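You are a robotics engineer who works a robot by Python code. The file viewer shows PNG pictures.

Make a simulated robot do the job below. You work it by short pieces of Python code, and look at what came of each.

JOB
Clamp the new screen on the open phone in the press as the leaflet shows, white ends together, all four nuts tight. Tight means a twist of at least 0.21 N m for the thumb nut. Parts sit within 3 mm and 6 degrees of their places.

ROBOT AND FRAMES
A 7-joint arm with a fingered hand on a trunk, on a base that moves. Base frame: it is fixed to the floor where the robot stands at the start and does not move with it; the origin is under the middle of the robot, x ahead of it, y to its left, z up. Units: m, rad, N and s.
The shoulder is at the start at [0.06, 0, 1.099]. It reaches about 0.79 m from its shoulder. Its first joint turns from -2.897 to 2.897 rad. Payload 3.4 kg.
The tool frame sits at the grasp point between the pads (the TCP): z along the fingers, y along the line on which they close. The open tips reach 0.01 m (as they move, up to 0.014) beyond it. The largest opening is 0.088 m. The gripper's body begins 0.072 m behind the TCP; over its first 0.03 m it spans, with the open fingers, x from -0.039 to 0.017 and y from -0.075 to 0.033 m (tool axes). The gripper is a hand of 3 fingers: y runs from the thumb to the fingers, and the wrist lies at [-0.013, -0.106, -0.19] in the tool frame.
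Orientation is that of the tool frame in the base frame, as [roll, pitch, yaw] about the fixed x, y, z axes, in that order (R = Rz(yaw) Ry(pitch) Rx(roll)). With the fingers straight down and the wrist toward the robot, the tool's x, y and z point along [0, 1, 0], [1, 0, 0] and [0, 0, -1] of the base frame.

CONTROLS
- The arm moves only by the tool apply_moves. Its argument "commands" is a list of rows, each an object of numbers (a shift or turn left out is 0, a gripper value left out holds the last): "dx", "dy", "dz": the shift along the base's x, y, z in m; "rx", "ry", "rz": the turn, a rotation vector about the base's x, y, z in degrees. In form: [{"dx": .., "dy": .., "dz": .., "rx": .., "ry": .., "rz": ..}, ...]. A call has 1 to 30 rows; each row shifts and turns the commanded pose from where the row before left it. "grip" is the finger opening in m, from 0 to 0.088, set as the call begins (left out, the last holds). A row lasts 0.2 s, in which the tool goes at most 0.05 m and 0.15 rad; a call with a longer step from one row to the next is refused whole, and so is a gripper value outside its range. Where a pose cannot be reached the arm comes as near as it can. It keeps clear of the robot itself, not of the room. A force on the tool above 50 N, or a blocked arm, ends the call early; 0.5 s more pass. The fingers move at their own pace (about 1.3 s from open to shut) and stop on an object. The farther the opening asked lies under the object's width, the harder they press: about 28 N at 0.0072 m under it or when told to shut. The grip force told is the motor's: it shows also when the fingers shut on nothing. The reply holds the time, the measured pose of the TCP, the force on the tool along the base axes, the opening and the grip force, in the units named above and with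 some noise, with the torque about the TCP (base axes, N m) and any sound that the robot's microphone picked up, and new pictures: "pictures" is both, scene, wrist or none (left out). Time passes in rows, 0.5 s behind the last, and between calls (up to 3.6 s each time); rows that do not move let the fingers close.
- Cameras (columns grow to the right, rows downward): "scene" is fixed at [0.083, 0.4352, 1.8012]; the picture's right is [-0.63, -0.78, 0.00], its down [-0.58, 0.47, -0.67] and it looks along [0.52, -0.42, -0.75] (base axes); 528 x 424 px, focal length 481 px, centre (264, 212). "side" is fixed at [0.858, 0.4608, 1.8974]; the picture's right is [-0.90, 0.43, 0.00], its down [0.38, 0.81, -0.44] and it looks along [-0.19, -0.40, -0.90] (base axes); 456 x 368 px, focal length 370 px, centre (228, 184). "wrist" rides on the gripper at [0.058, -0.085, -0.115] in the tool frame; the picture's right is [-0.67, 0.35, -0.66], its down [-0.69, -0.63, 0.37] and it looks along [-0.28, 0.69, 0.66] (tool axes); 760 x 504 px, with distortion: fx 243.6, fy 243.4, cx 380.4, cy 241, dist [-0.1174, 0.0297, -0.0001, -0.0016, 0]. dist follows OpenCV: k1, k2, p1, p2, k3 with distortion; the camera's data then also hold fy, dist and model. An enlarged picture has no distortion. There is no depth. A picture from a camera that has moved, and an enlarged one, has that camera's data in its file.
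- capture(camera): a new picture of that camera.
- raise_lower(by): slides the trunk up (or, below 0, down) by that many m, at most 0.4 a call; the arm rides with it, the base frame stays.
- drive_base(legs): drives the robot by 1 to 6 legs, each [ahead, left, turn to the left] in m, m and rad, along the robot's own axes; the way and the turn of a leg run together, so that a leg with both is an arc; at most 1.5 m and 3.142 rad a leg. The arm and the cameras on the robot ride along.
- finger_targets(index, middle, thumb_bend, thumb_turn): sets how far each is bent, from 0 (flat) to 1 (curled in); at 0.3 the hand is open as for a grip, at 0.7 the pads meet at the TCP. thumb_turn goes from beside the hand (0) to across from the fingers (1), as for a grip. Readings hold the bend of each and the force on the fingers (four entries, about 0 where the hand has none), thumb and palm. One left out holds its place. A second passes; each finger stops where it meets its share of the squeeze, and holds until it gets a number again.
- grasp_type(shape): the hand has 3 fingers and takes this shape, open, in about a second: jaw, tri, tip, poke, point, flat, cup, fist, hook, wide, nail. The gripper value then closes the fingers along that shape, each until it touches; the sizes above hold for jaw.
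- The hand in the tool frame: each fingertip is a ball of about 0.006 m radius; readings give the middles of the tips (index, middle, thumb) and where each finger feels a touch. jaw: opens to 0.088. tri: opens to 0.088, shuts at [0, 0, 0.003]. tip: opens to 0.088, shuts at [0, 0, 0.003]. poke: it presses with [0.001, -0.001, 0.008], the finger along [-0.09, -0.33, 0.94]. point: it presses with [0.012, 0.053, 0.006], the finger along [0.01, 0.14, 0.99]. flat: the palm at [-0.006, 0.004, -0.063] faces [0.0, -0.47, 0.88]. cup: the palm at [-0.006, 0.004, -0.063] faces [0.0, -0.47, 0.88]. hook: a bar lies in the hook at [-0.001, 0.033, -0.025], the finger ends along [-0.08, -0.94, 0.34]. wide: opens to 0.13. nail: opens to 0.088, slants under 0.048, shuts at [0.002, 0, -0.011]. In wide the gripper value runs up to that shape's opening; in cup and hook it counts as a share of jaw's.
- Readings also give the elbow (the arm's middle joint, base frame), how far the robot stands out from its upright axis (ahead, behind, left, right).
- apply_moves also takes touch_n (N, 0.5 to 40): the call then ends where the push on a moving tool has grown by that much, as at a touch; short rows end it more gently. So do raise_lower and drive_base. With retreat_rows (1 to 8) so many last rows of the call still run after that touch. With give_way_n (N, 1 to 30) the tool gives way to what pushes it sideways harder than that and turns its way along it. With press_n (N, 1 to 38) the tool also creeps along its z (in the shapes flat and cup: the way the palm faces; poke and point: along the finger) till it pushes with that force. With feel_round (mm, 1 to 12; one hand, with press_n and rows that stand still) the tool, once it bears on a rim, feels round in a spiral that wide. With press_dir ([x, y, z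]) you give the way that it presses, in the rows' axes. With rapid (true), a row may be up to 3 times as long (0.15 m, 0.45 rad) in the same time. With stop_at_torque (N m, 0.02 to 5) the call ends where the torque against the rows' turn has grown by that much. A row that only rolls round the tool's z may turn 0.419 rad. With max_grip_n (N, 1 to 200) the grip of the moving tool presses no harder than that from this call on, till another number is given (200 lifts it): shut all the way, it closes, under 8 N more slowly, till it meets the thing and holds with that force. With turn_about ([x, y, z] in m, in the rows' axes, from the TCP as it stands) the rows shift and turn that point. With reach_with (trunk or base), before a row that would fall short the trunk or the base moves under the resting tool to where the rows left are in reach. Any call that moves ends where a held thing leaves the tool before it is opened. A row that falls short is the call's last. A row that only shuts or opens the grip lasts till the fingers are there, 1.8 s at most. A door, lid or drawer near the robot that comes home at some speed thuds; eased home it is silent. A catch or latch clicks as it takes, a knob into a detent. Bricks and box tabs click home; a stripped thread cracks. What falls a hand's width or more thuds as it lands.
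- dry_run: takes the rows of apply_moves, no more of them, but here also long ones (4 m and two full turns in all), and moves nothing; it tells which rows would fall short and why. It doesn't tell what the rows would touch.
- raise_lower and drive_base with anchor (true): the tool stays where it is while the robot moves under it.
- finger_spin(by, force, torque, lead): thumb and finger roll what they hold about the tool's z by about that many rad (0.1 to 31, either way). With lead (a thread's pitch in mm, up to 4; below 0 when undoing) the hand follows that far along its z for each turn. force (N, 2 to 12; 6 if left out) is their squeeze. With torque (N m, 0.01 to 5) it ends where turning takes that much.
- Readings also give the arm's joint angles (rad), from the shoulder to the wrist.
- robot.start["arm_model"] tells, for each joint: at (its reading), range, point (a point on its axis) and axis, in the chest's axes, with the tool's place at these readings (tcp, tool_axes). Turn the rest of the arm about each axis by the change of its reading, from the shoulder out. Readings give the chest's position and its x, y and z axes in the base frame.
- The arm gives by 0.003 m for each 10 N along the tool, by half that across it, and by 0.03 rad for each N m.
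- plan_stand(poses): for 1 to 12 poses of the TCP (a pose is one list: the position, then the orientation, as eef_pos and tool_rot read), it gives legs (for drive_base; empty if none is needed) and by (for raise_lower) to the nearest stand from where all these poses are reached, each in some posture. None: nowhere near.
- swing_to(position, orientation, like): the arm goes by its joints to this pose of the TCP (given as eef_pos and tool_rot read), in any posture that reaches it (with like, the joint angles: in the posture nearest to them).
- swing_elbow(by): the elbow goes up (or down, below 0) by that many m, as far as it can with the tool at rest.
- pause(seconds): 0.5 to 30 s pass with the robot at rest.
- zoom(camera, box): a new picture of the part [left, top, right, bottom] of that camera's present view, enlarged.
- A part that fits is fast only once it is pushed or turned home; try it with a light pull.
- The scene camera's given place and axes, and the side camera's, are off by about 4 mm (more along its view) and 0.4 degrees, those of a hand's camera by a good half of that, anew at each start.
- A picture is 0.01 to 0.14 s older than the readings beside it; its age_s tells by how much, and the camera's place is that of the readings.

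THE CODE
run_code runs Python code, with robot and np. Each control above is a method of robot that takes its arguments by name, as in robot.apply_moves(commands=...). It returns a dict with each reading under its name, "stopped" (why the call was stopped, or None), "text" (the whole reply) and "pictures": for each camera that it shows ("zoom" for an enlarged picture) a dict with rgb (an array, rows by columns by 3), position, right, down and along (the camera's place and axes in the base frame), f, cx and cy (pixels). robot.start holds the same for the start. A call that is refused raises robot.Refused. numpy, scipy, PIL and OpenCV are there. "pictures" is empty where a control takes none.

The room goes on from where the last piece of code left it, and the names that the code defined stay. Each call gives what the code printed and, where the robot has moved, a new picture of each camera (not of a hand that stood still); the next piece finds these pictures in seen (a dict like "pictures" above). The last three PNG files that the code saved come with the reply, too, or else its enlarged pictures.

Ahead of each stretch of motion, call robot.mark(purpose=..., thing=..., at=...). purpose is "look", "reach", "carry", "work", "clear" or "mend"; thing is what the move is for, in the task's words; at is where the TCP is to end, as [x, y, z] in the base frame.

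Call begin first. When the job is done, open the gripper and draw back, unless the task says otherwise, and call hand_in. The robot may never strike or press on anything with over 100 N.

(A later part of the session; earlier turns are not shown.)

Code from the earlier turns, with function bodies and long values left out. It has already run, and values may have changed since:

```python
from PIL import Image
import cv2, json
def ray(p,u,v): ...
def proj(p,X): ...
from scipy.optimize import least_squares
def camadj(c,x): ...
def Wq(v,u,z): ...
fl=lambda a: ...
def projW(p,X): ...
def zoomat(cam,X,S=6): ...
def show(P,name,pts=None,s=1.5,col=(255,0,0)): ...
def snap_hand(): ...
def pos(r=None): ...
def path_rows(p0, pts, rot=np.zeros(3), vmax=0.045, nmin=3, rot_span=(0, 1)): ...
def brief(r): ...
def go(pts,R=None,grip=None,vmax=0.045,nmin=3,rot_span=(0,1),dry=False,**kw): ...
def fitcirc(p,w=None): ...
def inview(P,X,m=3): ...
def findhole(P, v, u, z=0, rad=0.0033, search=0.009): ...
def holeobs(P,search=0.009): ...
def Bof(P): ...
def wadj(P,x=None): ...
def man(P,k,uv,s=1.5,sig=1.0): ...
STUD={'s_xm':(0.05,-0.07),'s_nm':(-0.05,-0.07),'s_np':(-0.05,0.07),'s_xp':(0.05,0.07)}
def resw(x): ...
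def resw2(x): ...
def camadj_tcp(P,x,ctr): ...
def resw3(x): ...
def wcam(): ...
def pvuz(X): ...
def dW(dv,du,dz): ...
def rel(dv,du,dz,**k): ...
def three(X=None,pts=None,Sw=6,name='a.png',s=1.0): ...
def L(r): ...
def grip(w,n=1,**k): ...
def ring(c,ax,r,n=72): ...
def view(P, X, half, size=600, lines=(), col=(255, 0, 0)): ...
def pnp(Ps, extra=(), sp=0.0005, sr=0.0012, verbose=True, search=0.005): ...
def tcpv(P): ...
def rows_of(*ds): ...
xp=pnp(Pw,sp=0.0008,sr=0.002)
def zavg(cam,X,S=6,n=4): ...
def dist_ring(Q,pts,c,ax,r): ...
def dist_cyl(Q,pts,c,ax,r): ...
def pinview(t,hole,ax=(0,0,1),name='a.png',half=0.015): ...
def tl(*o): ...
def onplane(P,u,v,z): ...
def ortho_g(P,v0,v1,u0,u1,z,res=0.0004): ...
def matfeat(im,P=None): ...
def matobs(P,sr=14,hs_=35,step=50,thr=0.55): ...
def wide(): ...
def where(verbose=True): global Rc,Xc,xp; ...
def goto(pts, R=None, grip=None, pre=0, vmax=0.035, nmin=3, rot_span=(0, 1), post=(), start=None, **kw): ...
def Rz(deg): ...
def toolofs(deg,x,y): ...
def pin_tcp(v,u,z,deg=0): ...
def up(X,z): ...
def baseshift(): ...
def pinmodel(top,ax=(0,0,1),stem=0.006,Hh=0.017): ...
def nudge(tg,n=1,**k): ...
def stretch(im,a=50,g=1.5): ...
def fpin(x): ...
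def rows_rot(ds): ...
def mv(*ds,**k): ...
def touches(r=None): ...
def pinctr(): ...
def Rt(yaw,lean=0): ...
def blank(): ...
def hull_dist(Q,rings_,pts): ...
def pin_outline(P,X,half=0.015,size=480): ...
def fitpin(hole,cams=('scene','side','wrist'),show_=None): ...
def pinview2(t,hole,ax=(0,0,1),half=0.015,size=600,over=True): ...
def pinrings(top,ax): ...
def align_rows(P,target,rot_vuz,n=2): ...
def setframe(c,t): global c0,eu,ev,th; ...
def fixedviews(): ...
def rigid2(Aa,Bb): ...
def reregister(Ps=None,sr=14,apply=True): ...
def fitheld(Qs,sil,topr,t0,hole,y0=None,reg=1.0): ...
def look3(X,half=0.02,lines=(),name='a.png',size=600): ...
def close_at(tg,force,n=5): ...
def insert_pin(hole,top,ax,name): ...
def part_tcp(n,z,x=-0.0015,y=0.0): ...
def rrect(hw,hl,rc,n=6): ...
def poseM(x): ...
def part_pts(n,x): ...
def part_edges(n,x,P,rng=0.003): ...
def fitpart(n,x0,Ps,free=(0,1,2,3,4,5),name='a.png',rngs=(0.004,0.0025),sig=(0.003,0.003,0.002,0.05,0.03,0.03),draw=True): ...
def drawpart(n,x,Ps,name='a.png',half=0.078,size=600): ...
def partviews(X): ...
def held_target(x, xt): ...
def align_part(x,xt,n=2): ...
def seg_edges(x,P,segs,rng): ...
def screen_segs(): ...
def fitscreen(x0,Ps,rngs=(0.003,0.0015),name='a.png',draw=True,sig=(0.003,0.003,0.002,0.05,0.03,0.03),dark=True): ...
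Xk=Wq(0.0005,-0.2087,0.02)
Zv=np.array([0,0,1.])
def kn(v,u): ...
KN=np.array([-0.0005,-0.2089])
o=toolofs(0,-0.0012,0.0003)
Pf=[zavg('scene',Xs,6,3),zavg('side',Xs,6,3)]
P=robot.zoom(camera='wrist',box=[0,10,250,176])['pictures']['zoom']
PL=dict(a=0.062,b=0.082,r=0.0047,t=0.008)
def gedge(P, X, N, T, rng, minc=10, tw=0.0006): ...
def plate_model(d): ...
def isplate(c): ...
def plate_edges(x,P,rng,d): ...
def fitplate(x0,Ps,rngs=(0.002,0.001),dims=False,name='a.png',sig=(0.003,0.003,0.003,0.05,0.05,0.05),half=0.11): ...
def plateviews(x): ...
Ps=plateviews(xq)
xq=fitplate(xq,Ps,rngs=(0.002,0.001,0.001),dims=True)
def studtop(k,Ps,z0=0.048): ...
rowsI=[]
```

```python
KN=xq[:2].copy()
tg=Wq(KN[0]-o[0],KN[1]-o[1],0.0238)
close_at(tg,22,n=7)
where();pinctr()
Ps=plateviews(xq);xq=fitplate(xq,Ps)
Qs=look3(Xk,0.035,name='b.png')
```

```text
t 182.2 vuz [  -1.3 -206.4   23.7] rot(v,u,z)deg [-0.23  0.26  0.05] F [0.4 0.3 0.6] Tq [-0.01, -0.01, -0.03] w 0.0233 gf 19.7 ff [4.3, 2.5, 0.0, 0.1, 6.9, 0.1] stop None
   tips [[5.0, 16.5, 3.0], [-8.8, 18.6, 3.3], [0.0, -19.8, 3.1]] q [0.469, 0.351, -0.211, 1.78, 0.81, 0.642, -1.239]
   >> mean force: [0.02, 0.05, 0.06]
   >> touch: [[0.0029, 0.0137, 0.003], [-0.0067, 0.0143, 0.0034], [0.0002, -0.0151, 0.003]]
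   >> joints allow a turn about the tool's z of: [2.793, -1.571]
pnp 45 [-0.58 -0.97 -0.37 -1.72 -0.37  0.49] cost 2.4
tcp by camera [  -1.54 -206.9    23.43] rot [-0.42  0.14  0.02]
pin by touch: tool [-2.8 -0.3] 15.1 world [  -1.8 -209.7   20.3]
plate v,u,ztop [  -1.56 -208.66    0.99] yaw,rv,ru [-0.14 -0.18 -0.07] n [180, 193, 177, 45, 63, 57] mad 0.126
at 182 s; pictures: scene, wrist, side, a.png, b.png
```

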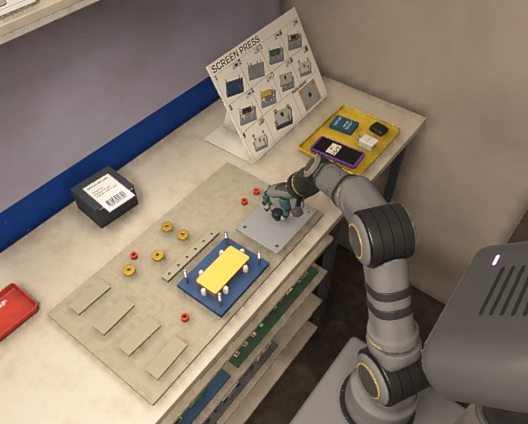

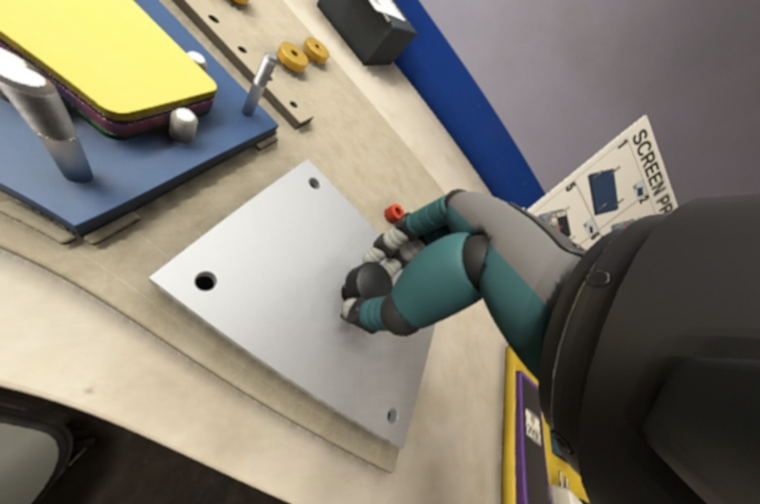

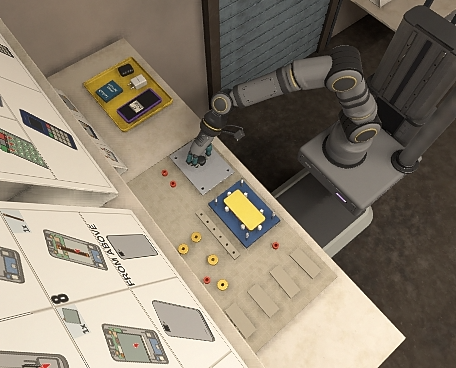

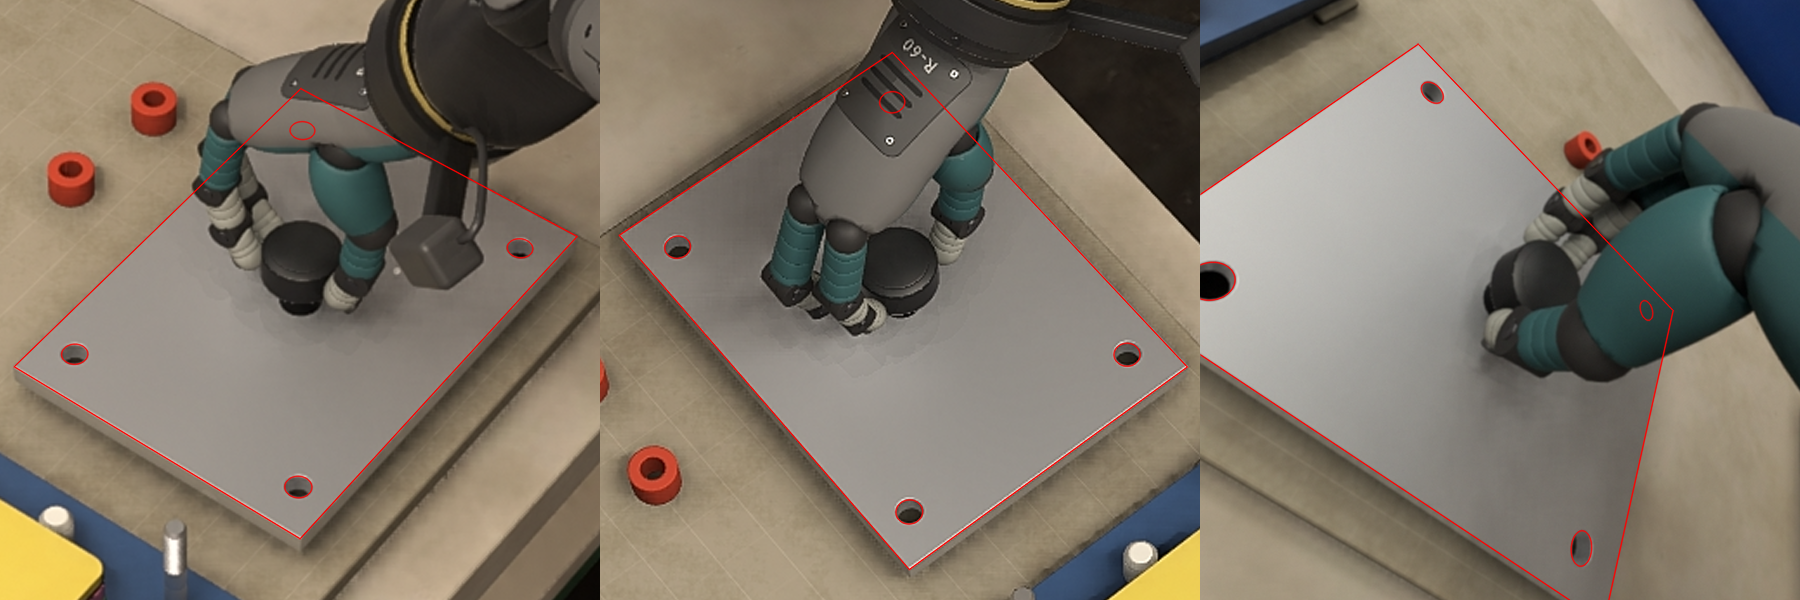

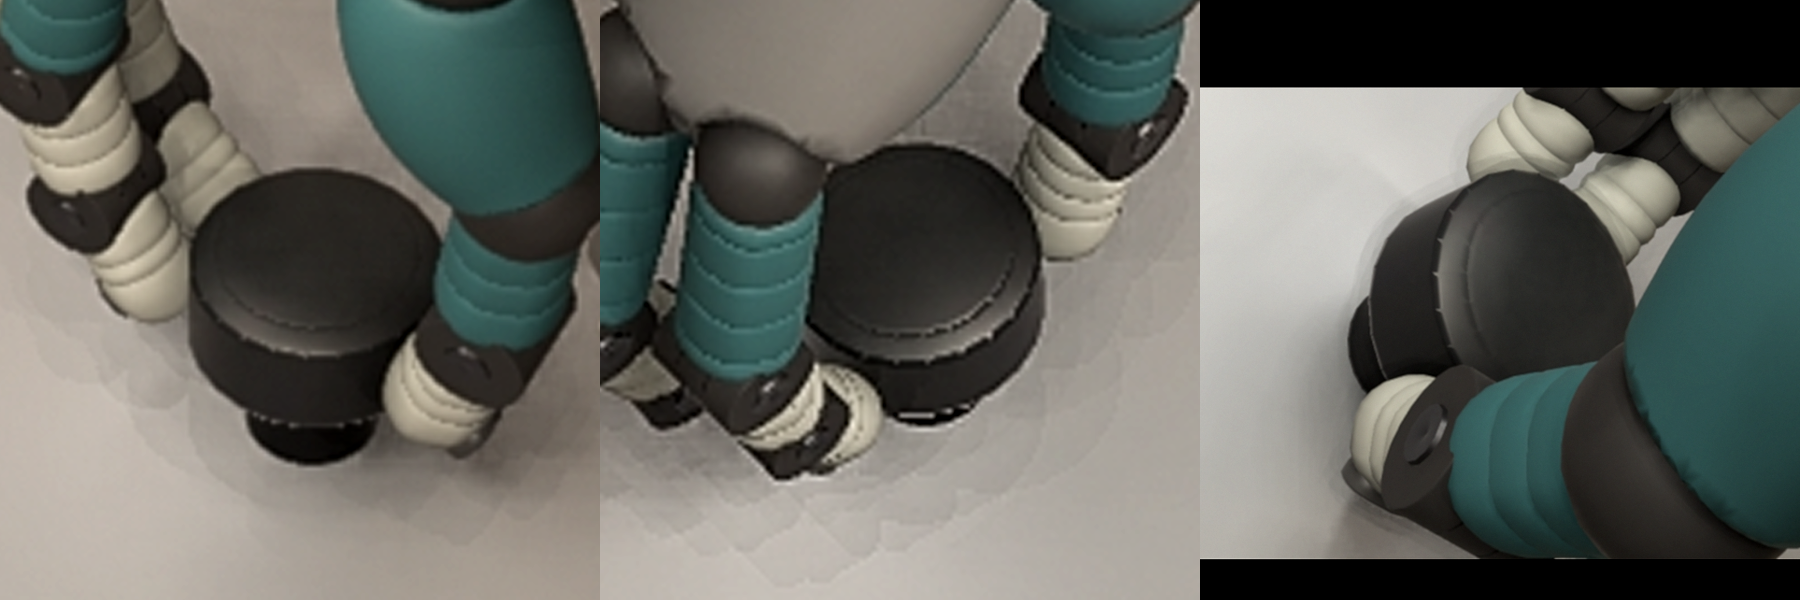

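```python
robot.mark(purpose='carry',thing='top plate',at=fl(Wq(0,0.0015,0.05)))
mv((0,0,0.002),(0,0,0.004),(0,0,0.005),(0,0,0.004),(0,0,0.002))
where();pinctr()
xq[2]+=0.0155
Ps=plateviews(xq);xq=fitplate(xq,Ps,rngs=(0.004,0.002,0.001))
```

```text
t 183.8 vuz [   1.1 -206.6   39.9] rot(v,u,z)deg [-0.23  0.26  0.05] F [-0.8 -0.2 -4.5] Tq [0.01, -0.03, -0.01] w 0.0191 gf 22.1 ff [13.6, 8.0, 0.0, 0.1, 20.4, 0.1] stop None
   tips [[3.9, 14.8, 2.9], [-10.2, 16.2, 3.4], [0.1, -17.8, 1.7]] q [0.456, 0.328, -0.227, 1.752, 0.766, 0.679, -1.185]
   >> touch: [[0.0028, 0.0127, 0.0034], [-0.0088, 0.0128, 0.0029], [0.0009, -0.0159, 0.0018]]
   >> joints allow a turn about the tool's z of: [2.793, -1.571]
pnp 41 [-1.81  0.    0.58 -1.29 -0.9  -0.89] cost 3.0
tcp by camera [  -0.06 -207.36   40.02] rot [-0.36  0.14  0.05]
pin by touch: tool [-3.1 -1.3] 15.2 world [  -1.3 -210.5   37.3]
plate v,u,ztop [  -0.79 -209.38   17.26] yaw,rv,ru [-1.83  1.32  1.23] n [177, 191, 180, 44, 64, 43] mad 0.123
at 184 s; pictures: scene, wrist, side, a.png
```

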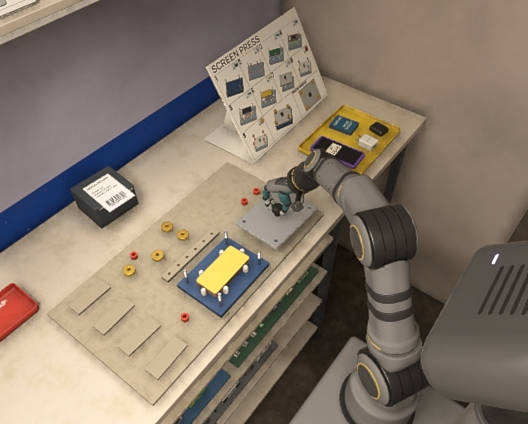

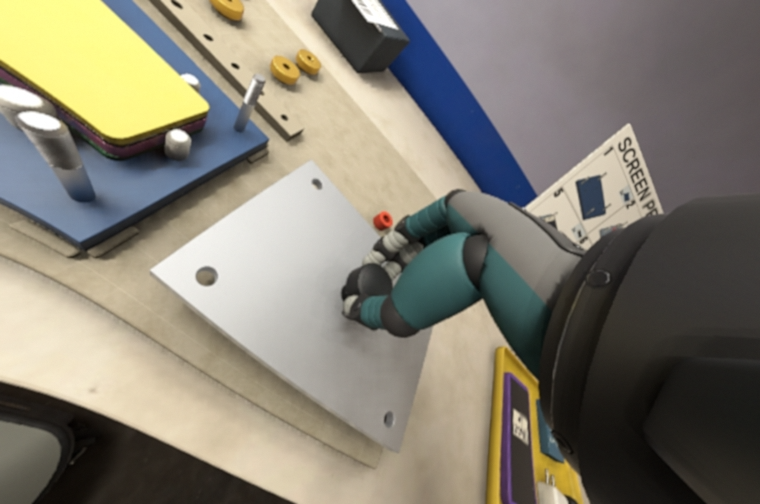

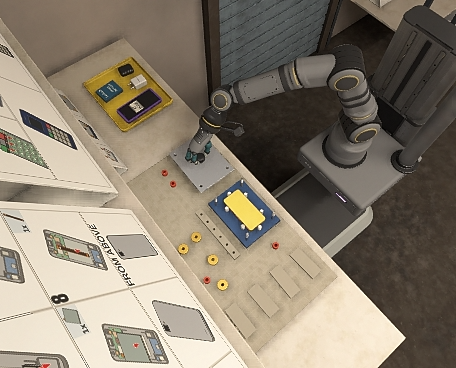

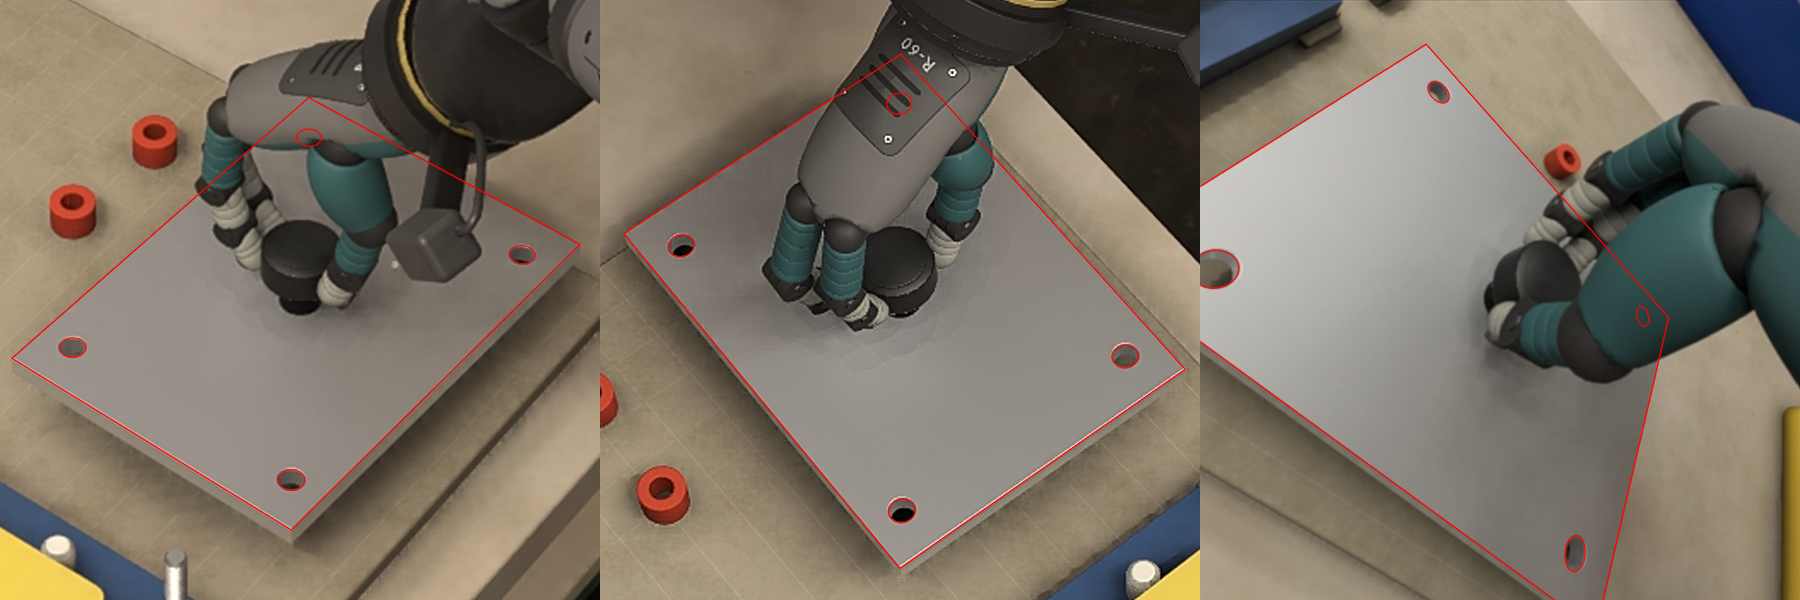

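```python
xt=np.array([0,0,0.064,0,0,0])
tg,Rg=held_target(xq,xt)
z=pvuz(tg)[2]
pts=[up(Xc,0.085),Wq(0,-0.2,z+0.018),Wq(0,-0.12,z+0.018),up(tg,z+0.016),tg]
goto(pts,Rg,vmax=0.022,rot_span=(0.1,0.8))
where();pinctr()
Ps=plateviews(xt);xq=fitplate(xt,Ps,rngs=(0.004,0.002,0.001))
```

```text
t 188.2 vuz [-0.   4.5 86.7] rot(v,u,z)deg [-1.53 -1.03  1.89] F [-0.3 -0.  -5.1] Tq [0.0, -0.02, 0.03] w 0.0189 gf 22.2 ff [12.7, 8.8, 0.0, 0.0, 19.7, 0.0] stop None
   tips [[3.9, 14.8, 2.9], [-8.9, 16.9, 3.6], [-0.6, -18.0, 2.4]] q [0.093, -0.054, -0.012, 2.061, 0.155, 0.48, -0.276]
   >> touch: [[0.0023, 0.0115, 0.0033], [-0.0086, 0.0131, 0.0036], [-0.0009, -0.0168, 0.0033]]
   >> joints allow a turn about the tool's z of: [0.0, -2.443]
pnp 30 [-0.18  0.12 -0.5  -1.16 -1.57 -0.  ] cost 3.4
tcp by camera [ 0.06  2.65 87.38] rot [-1.72 -0.94  1.87]
pin by touch: tool [-5.2 -2. ] 15.4 world [-1.7 -2.8 84.1]
plate v,u,ztop [-0.31 -0.4  64.34] yaw,rv,ru [ 3.33  0.23 -0.2 ] n [177, 226, 184, 44, 63, 60] mad 0.107
at 188 s; pictures: scene, wrist, side, a.png
```

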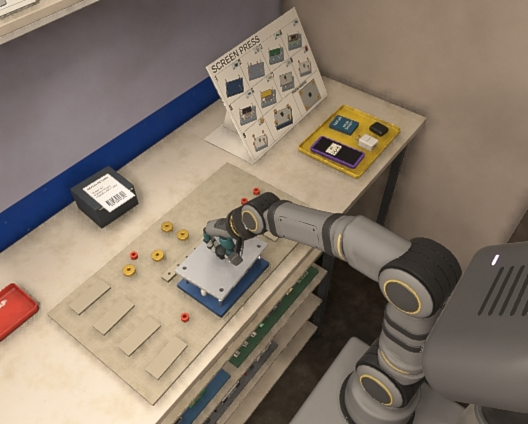

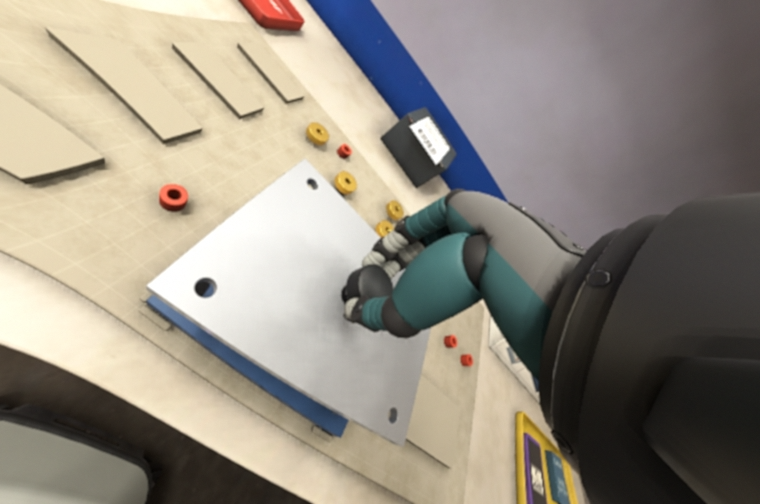

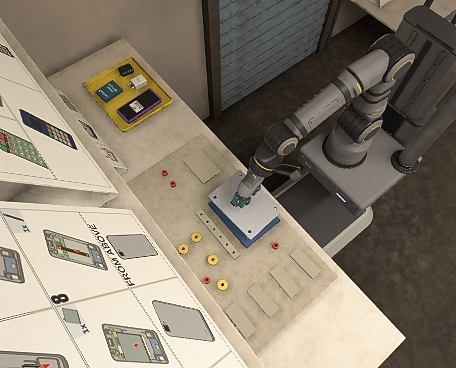

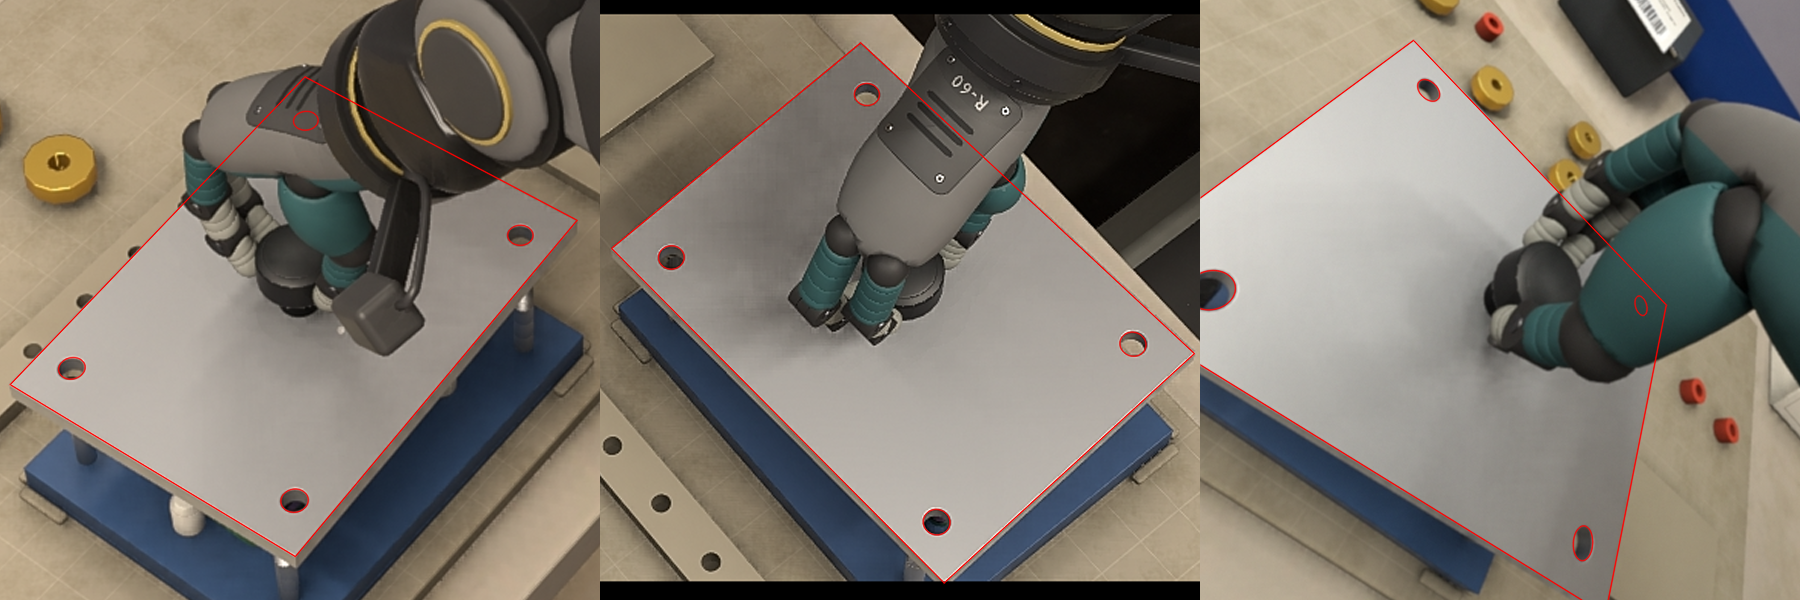

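```python
where()
Ps=plateviews(xq);xq=fitplate(xq,Ps,rngs=(0.004,0.002,0.001))
for P in Ps[:3]: fitplate(xq,[P],name='b.png')
```

```text
pnp 30 [-0.21  0.17 -0.55 -1.25 -1.76 -0.08] cost 3.0
tcp by camera [ 0.05  2.68 87.35] rot [-1.72 -0.95  1.87]
plate v,u,ztop [-0.32 -0.4  64.34] yaw,rv,ru [ 3.34  0.25 -0.18] n [176, 225, 186, 43, 63, 60] mad 0.099 
plate v,u,ztop [-0.69  0.27 64.93] yaw,rv,ru [ 3.36  0.42 -0.01] n [176] mad 0.048 
plate v,u,ztop [ 0.34  0.38 67.08] yaw,rv,ru [3.28 0.78 0.14] n [225] mad 0.054 
plate v,u,ztop [-0.38 -0.55 64.45] yaw,rv,ru [ 3.37  0.46 -0.15] n [187] mad 0.051
at 188 s; pictures: a.png, b.png
```

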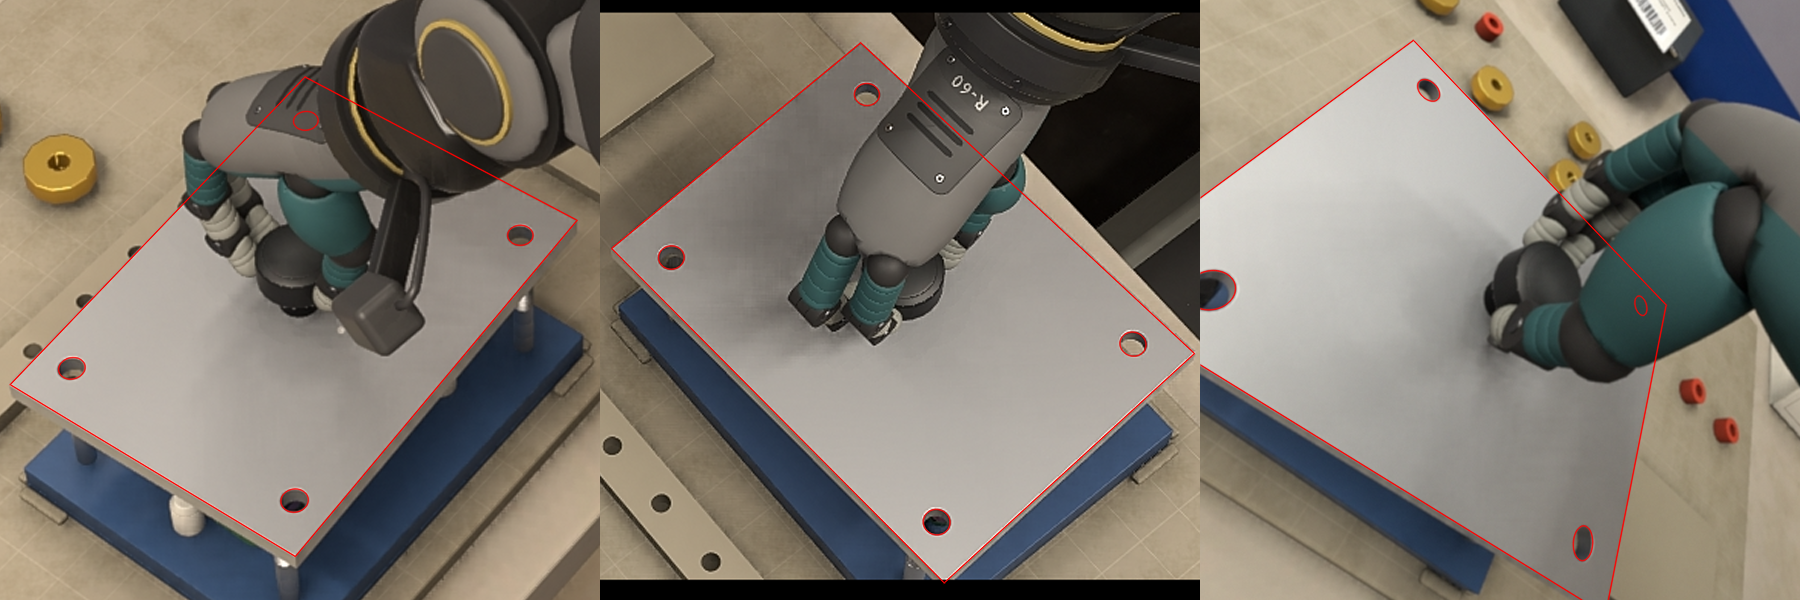

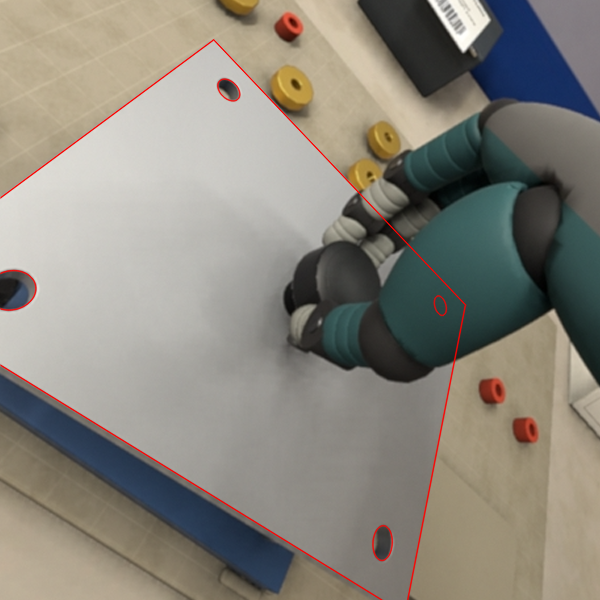

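```python
xt=np.array([0,0,0.0587,0,xq[4],xq[5]])
mv(*align_part(xq,xt,4))
where()
Ps=plateviews(xt);xq=fitplate(xt,Ps,rngs=(0.004,0.002,0.001))
```

```text
t 189.4 vuz [ 0.8  3.7 81.8] rot(v,u,z)deg [-1.44 -1.05 -1.14] F [ 0.6  0.2 -5.1] Tq [0.04, -0.01, -0.02] w 0.0189 gf 22.0 ff [12.8, 8.1, 0.0, 0.0, 19.5, 0.1] stop None
   tips [[3.9, 14.8, 2.9], [-8.9, 16.9, 3.6], [-0.1, -19.9, 1.9]] q [0.096, -0.049, 0.01, 2.073, 0.066, 0.456, -0.138]
   >> touch: [[0.0034, 0.0114, 0.0029], [-0.0078, 0.0122, 0.0039], [-0.0011, -0.0158, 0.0028]]
   >> joints allow a turn about the tool's z of: [0.0, 0.0]
pnp 28 [-0.05 -1.05 -1.07 -2.21 -1.95  0.63] cost 3.6
tcp by camera [ 0.77  3.59 81.92] rot [-1.72 -0.98 -1.16]
plate v,u,ztop [ 0.2   0.78 58.95] yaw,rv,ru [-1.    0.44 -0.33] n [176, 225, 189, 44, 64, 60] mad 0.092
at 189 s; pictures: scene, wrist, side, a.png
```

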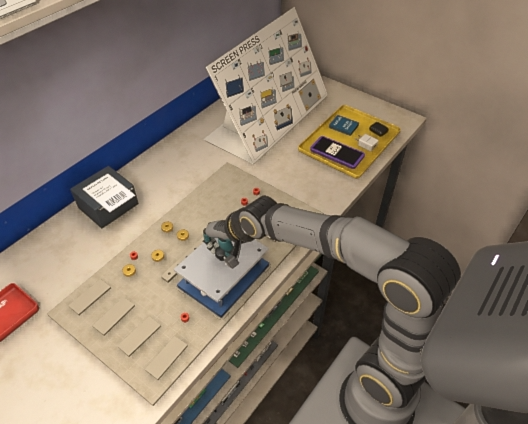

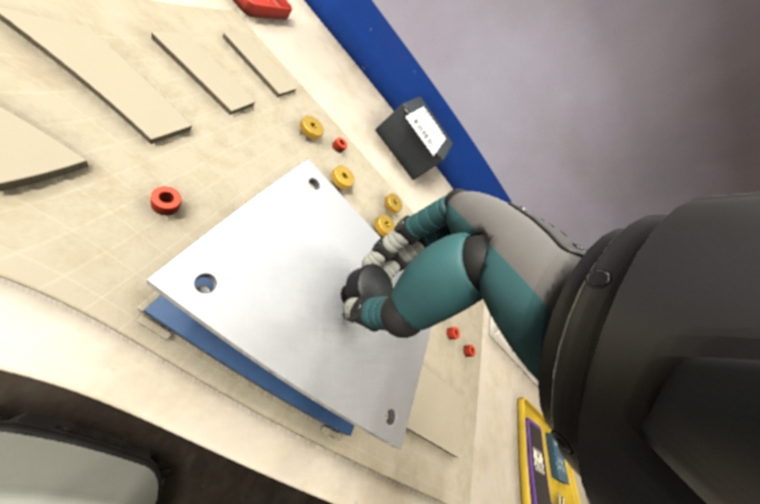

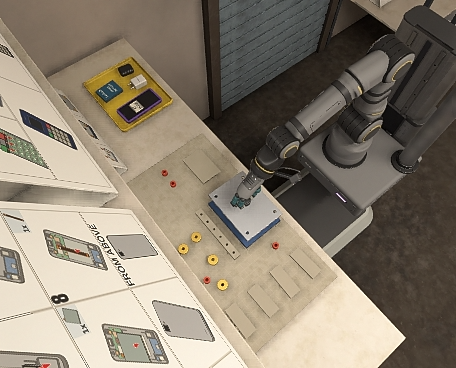

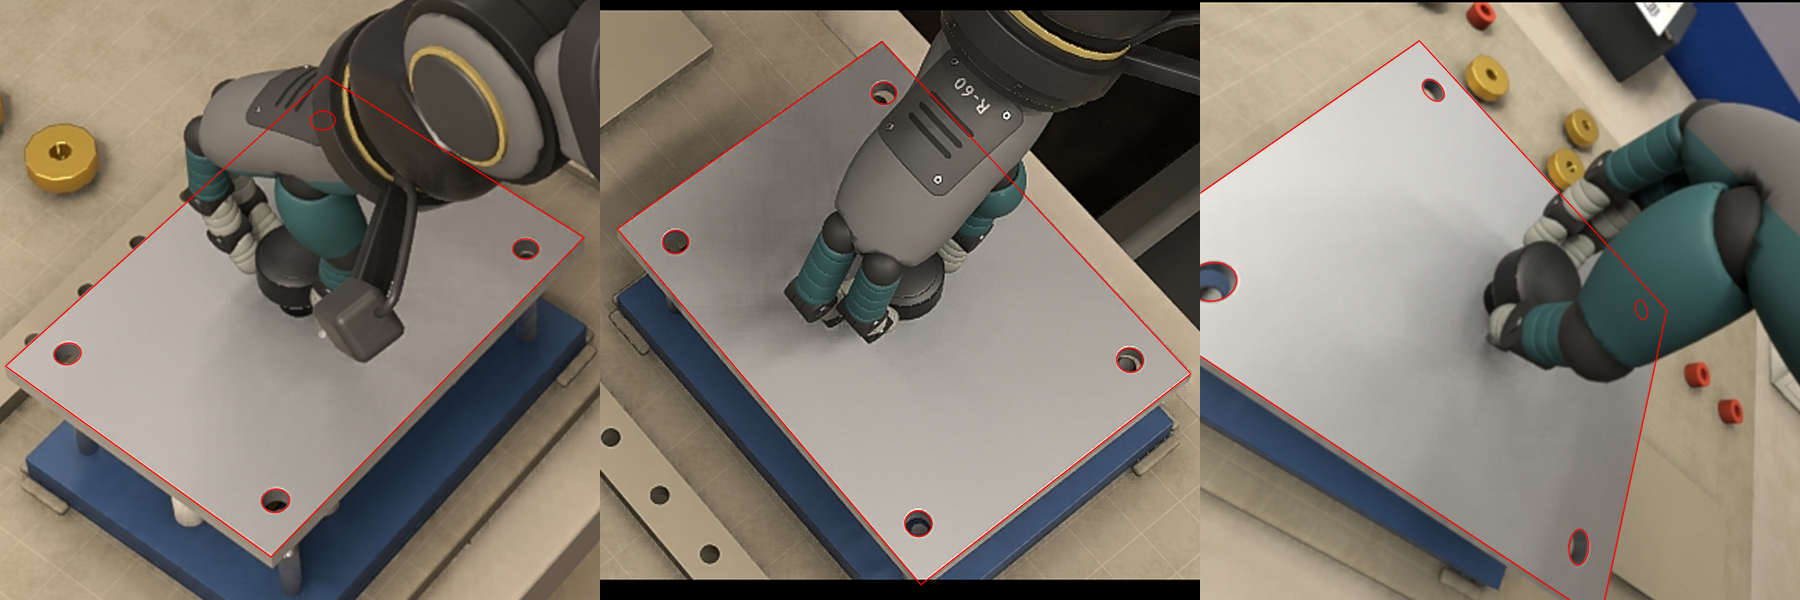

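```python
for i in range(2):
    r=L(robot.pause(seconds=0.6)); brief(r)
    where()
    Ps=plateviews(xq);xq=fitplate(xq,Ps,rngs=(0.004,0.002,0.001))
```

```text
t 190.0 vuz [ 0.7  3.9 81.7] rot(v,u,z)deg [-1.44 -1.05 -1.14] F [-0.5 -0.3 -4.5] Tq [0.03, -0.01, -0.01] w 0.0189 gf 22.0 ff [12.8, 8.1, 0.0, 0.0, 19.4, 0.0] stop None
   tips [[3.9, 14.8, 2.9], [-8.9, 16.9, 3.6], [-0.1, -19.9, 1.9]] q [0.096, -0.049, 0.01, 2.073, 0.066, 0.456, -0.138]
   >> mean force: [0.04, -0.22, -4.58]
   >> touch: [[0.0026, 0.0114, 0.0035], [-0.0084, 0.0134, 0.0038], [-0.0015, -0.0164, 0.0029]]
pnp 28 [ 0.08 -1.04 -1.23 -2.2  -2.04 -0.44] cost 4.7
tcp by camera [ 0.81  3.72 81.66] rot [-1.71 -0.99 -1.22]
plate v,u,ztop [ 0.25  0.94 58.68] yaw,rv,ru [-0.97  0.49 -0.35] n [176, 225, 189, 44, 63, 60] mad 0.094 
t 190.6 vuz [ 0.7  3.9 81.7] rot(v,u,z)deg [-1.44 -1.05 -1.14] F [ 0.4  0.3 -4.2] Tq [-0.03, 0.01, -0.01] w 0.0189 gf 22.0 ff [12.8, 8.1, 0.0, 0.0, 19.4, 0.1] stop None
   tips [[3.9, 14.8, 2.9], [-8.9, 16.9, 3.6], [-0.1, -19.9, 1.9]] q [0.096, -0.049, 0.01, 2.073, 0.066, 0.456, -0.138]
   >> mean force: [-0.14, 0.15, -5.06]
   >> touch: [[0.0033, 0.0118, 0.0032], [-0.0077, 0.0127, 0.0037], [-0.001, -0.0164, 0.003]]
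pnp 28 [ 0.05 -0.92 -1.25 -2.27 -2.19 -0.48] cost 4.3
tcp by camera [ 0.8   3.74 81.65] rot [-1.71 -1.   -1.22]
plate v,u,ztop [ 0.24  0.92 58.7 ] yaw,rv,ru [-0.98  0.46 -0.35] n [176, 226, 187, 44, 64, 60] mad 0.095
at 191 s; pictures: scene, wrist, side, a.png
```

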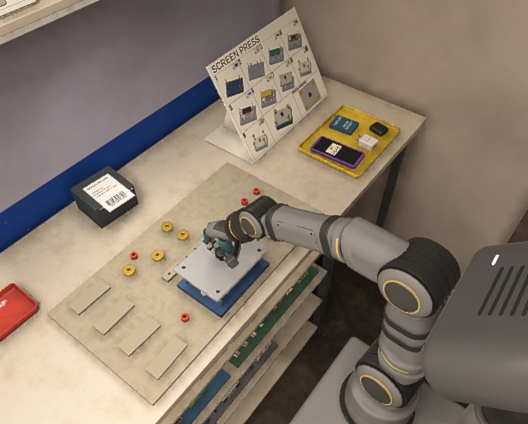

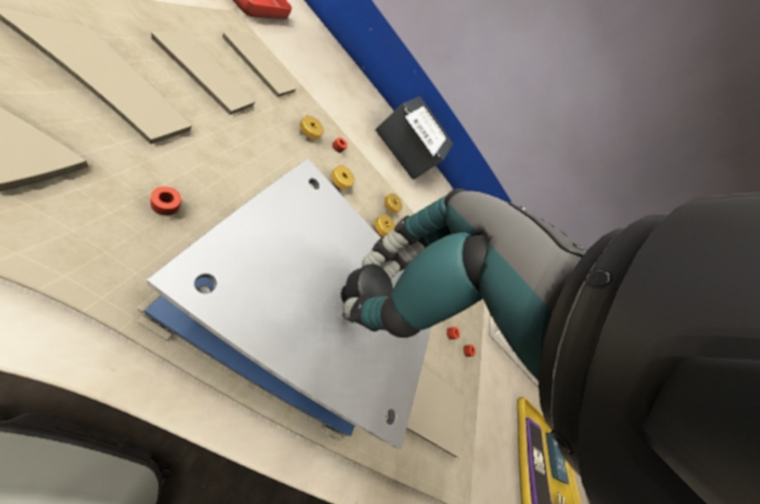

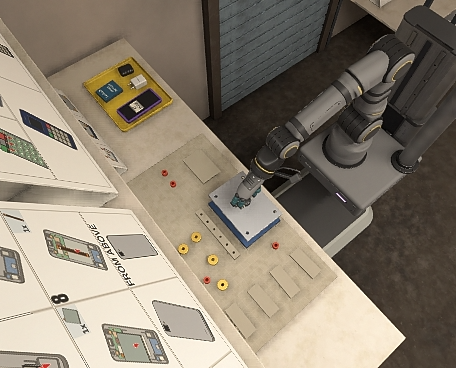

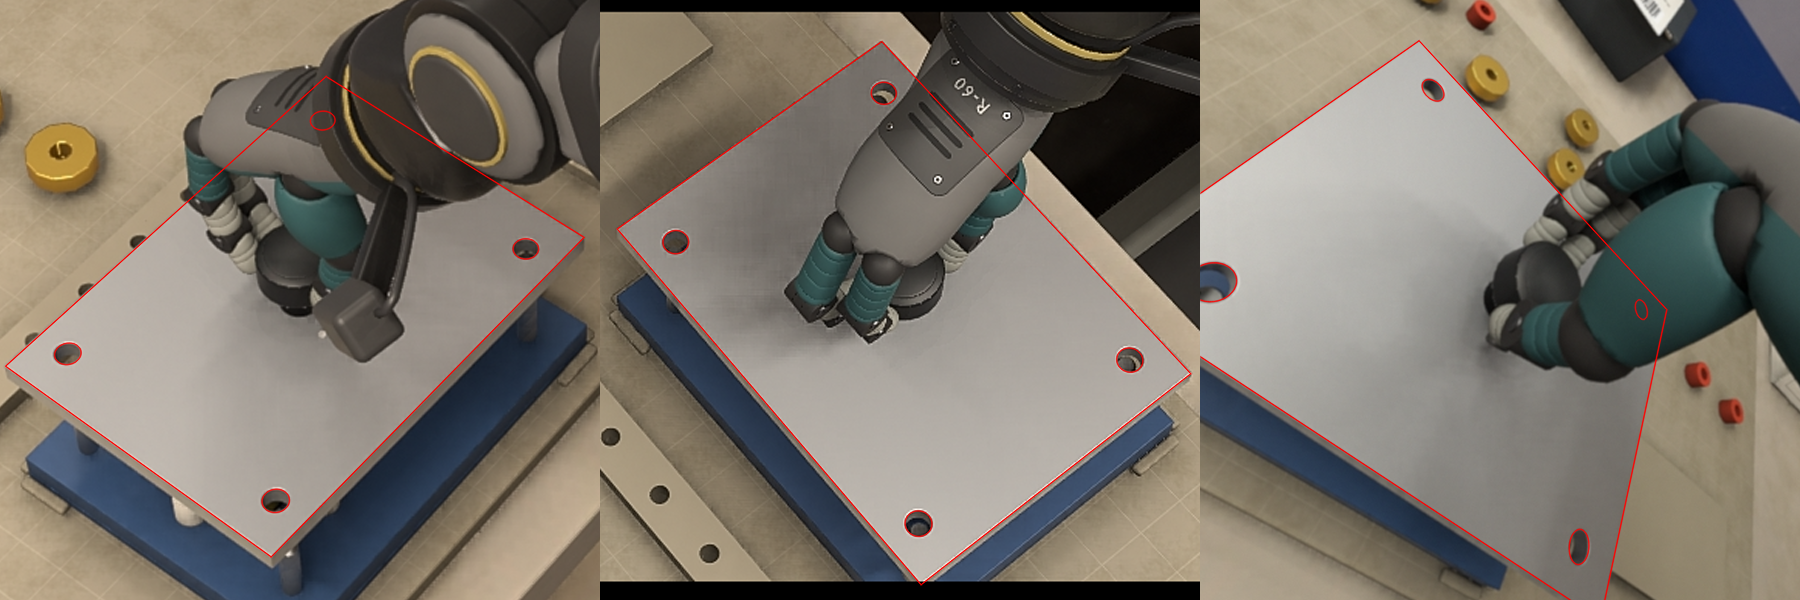

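```python
xt=np.array([0,0.0001,0.0572,np.radians(-0.1),xq[4],xq[5]])
mv(*align_part(xq,xt,5))
where()
Ps=plateviews(xt);xq=fitplate(xt,Ps,rngs=(0.003,0.002,0.001))
```

```text
t 191.9 vuz [ 0.4  2.3 80.3] rot(v,u,z)deg [-1.55 -0.94 -0.69] F [-0.  -0.2 -5.3] Tq [0.07, 0.0, -0.04] w 0.019 gf 21.8 ff [12.7, 8.4, 0.1, 0.0, 19.6, 0.0] stop None
   tips [[3.9, 14.8, 2.9], [-9.4, 16.2, 3.3], [-0.1, -19.9, 1.9]] q [0.096, -0.047, 0.003, 2.075, 0.086, 0.454, -0.168]
   >> touch: [[0.0027, 0.0112, 0.0025], [-0.0086, 0.0133, 0.0036], [-0.0003, -0.0163, 0.0038]]
   >> joints allow a turn about the tool's z of: [0.0, 0.0]
pnp 30 [ 0.16 -0.91 -0.5  -1.79 -1.18 -0.58] cost 3.4
tcp by camera [ 0.5   2.74 80.96] rot [-1.69 -0.99 -0.69]
plate v,u,ztop [-0.04  0.   57.95] yaw,rv,ru [-0.48  0.44 -0.37] n [176, 227, 189, 44, 63, 60] mad 0.098
at 192 s; pictures: scene, wrist, side, a.png
```

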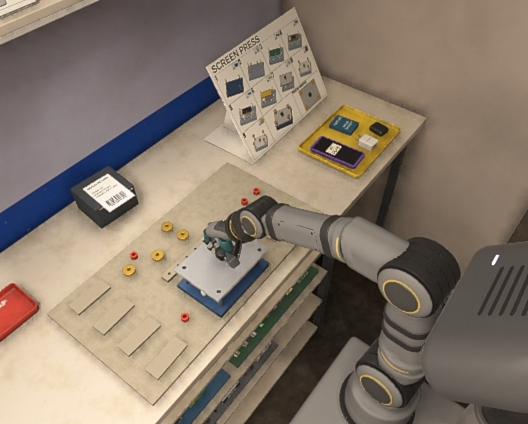

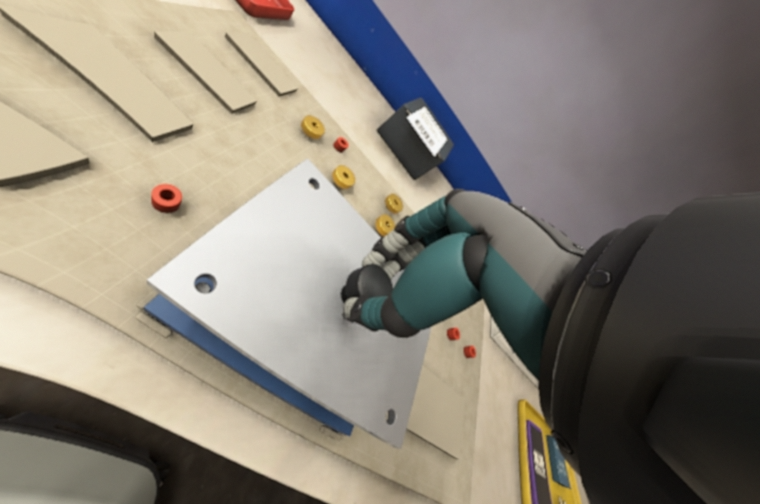

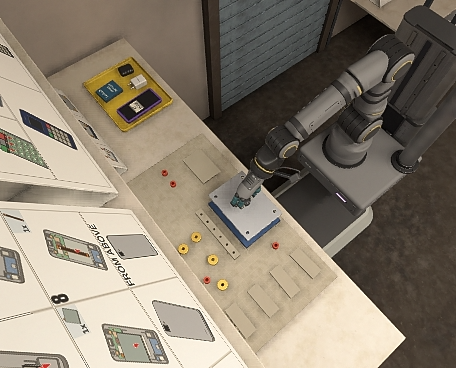

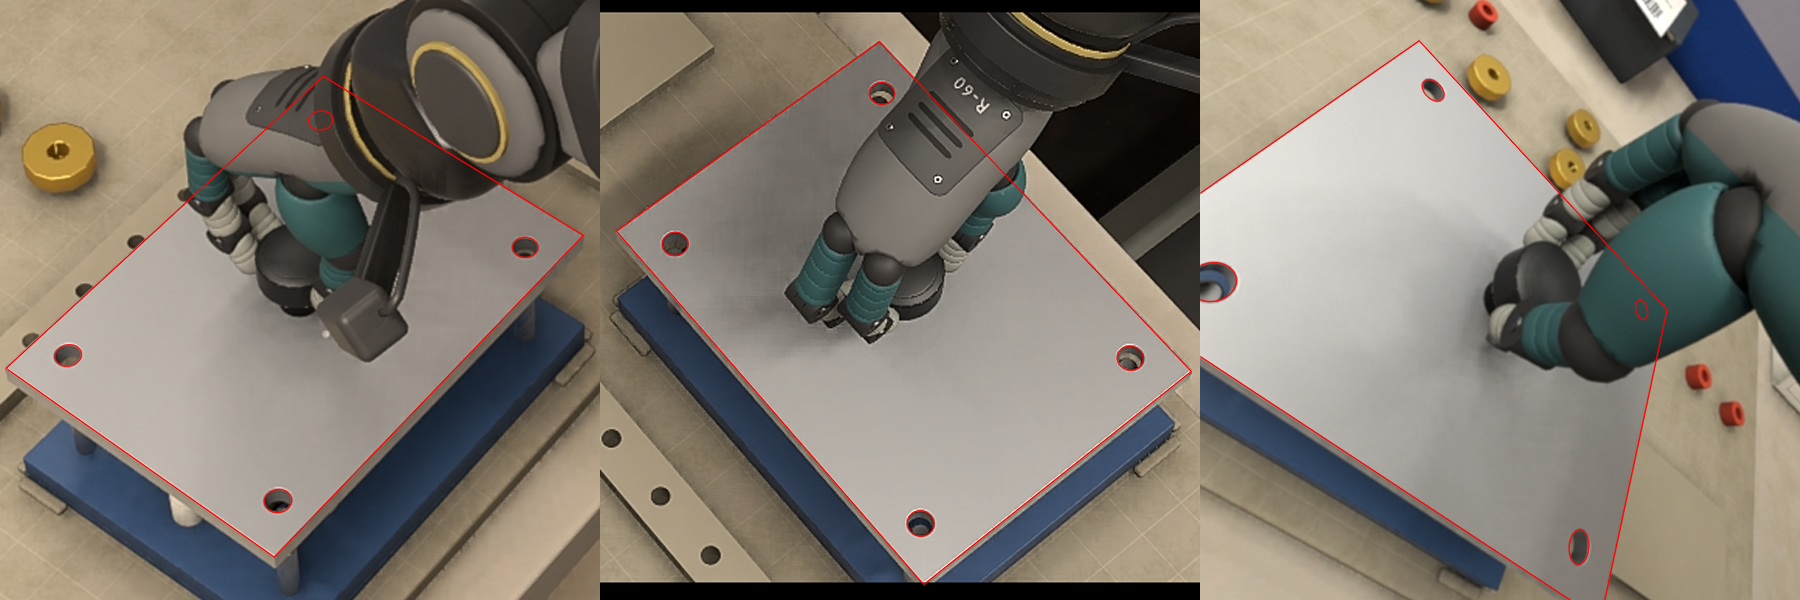

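```python
mv((0,0,-0.0003,0,0,0.25),(0,0,-0.0005,0,0,0.2),(0,0,-0.001),(0,0,-0.001),(0,0,-0.001),(0,0,-0.0015),(0,0,-0.002),(0,0,-0.002),touch_n=3)
where()
xt=xq.copy();xt[2]=pvuz(Xc)[2]-0.023;xt[3]=0
Ps=plateviews(xt);xq=fitplate(xt,Ps,rngs=(0.003,0.002,0.001))
```

```text
t 193.6 vuz [-0.1  3.2 79.6] rot(v,u,z)deg [-1.55 -0.83 -0.23] F [-0.6 -0.  -4.7] Tq [-0.05, 0.01, 0.01] w 0.019 gf 22.0 ff [12.5, 8.7, 0.1, 0.0, 19.7, 0.0] stop stopped in row 6: the force on the tool changed by as much as was asked; the commanded pose now lies on the row's line, as far along as the tool got
   tips [[3.9, 14.8, 2.9], [-9.7, 15.7, 3.3], [1.5, -18.8, 2.9]] q [0.094, -0.047, 0.0, 2.079, 0.101, 0.452, -0.19]
   >> touch: [[0.004, 0.0125, 0.0028], [-0.0085, 0.0129, 0.0033], [-0.0002, -0.0163, 0.003]]
   >> joints allow a turn about the tool's z of: [0.0, 0.0]
   >> stopped in row 6: the force on the tool changed by as much as was asked; the commanded pose now lies on the row's line, as far along as the tool got
pnp 30 [-1.13  0.22 -0.49 -3.11 -0.56 -0.76] cost 4.0
tcp by camera [-0.2   3.04 79.32] rot [-1.69 -0.89 -0.2 ]
plate v,u,ztop [-1.06  0.38 56.53] yaw,rv,ru [-2.53 -0.21 -0.12] n [177, 219, 185, 44, 63, 60] mad 0.092
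at 194 s; pictures: scene, wrist, side, a.png
```

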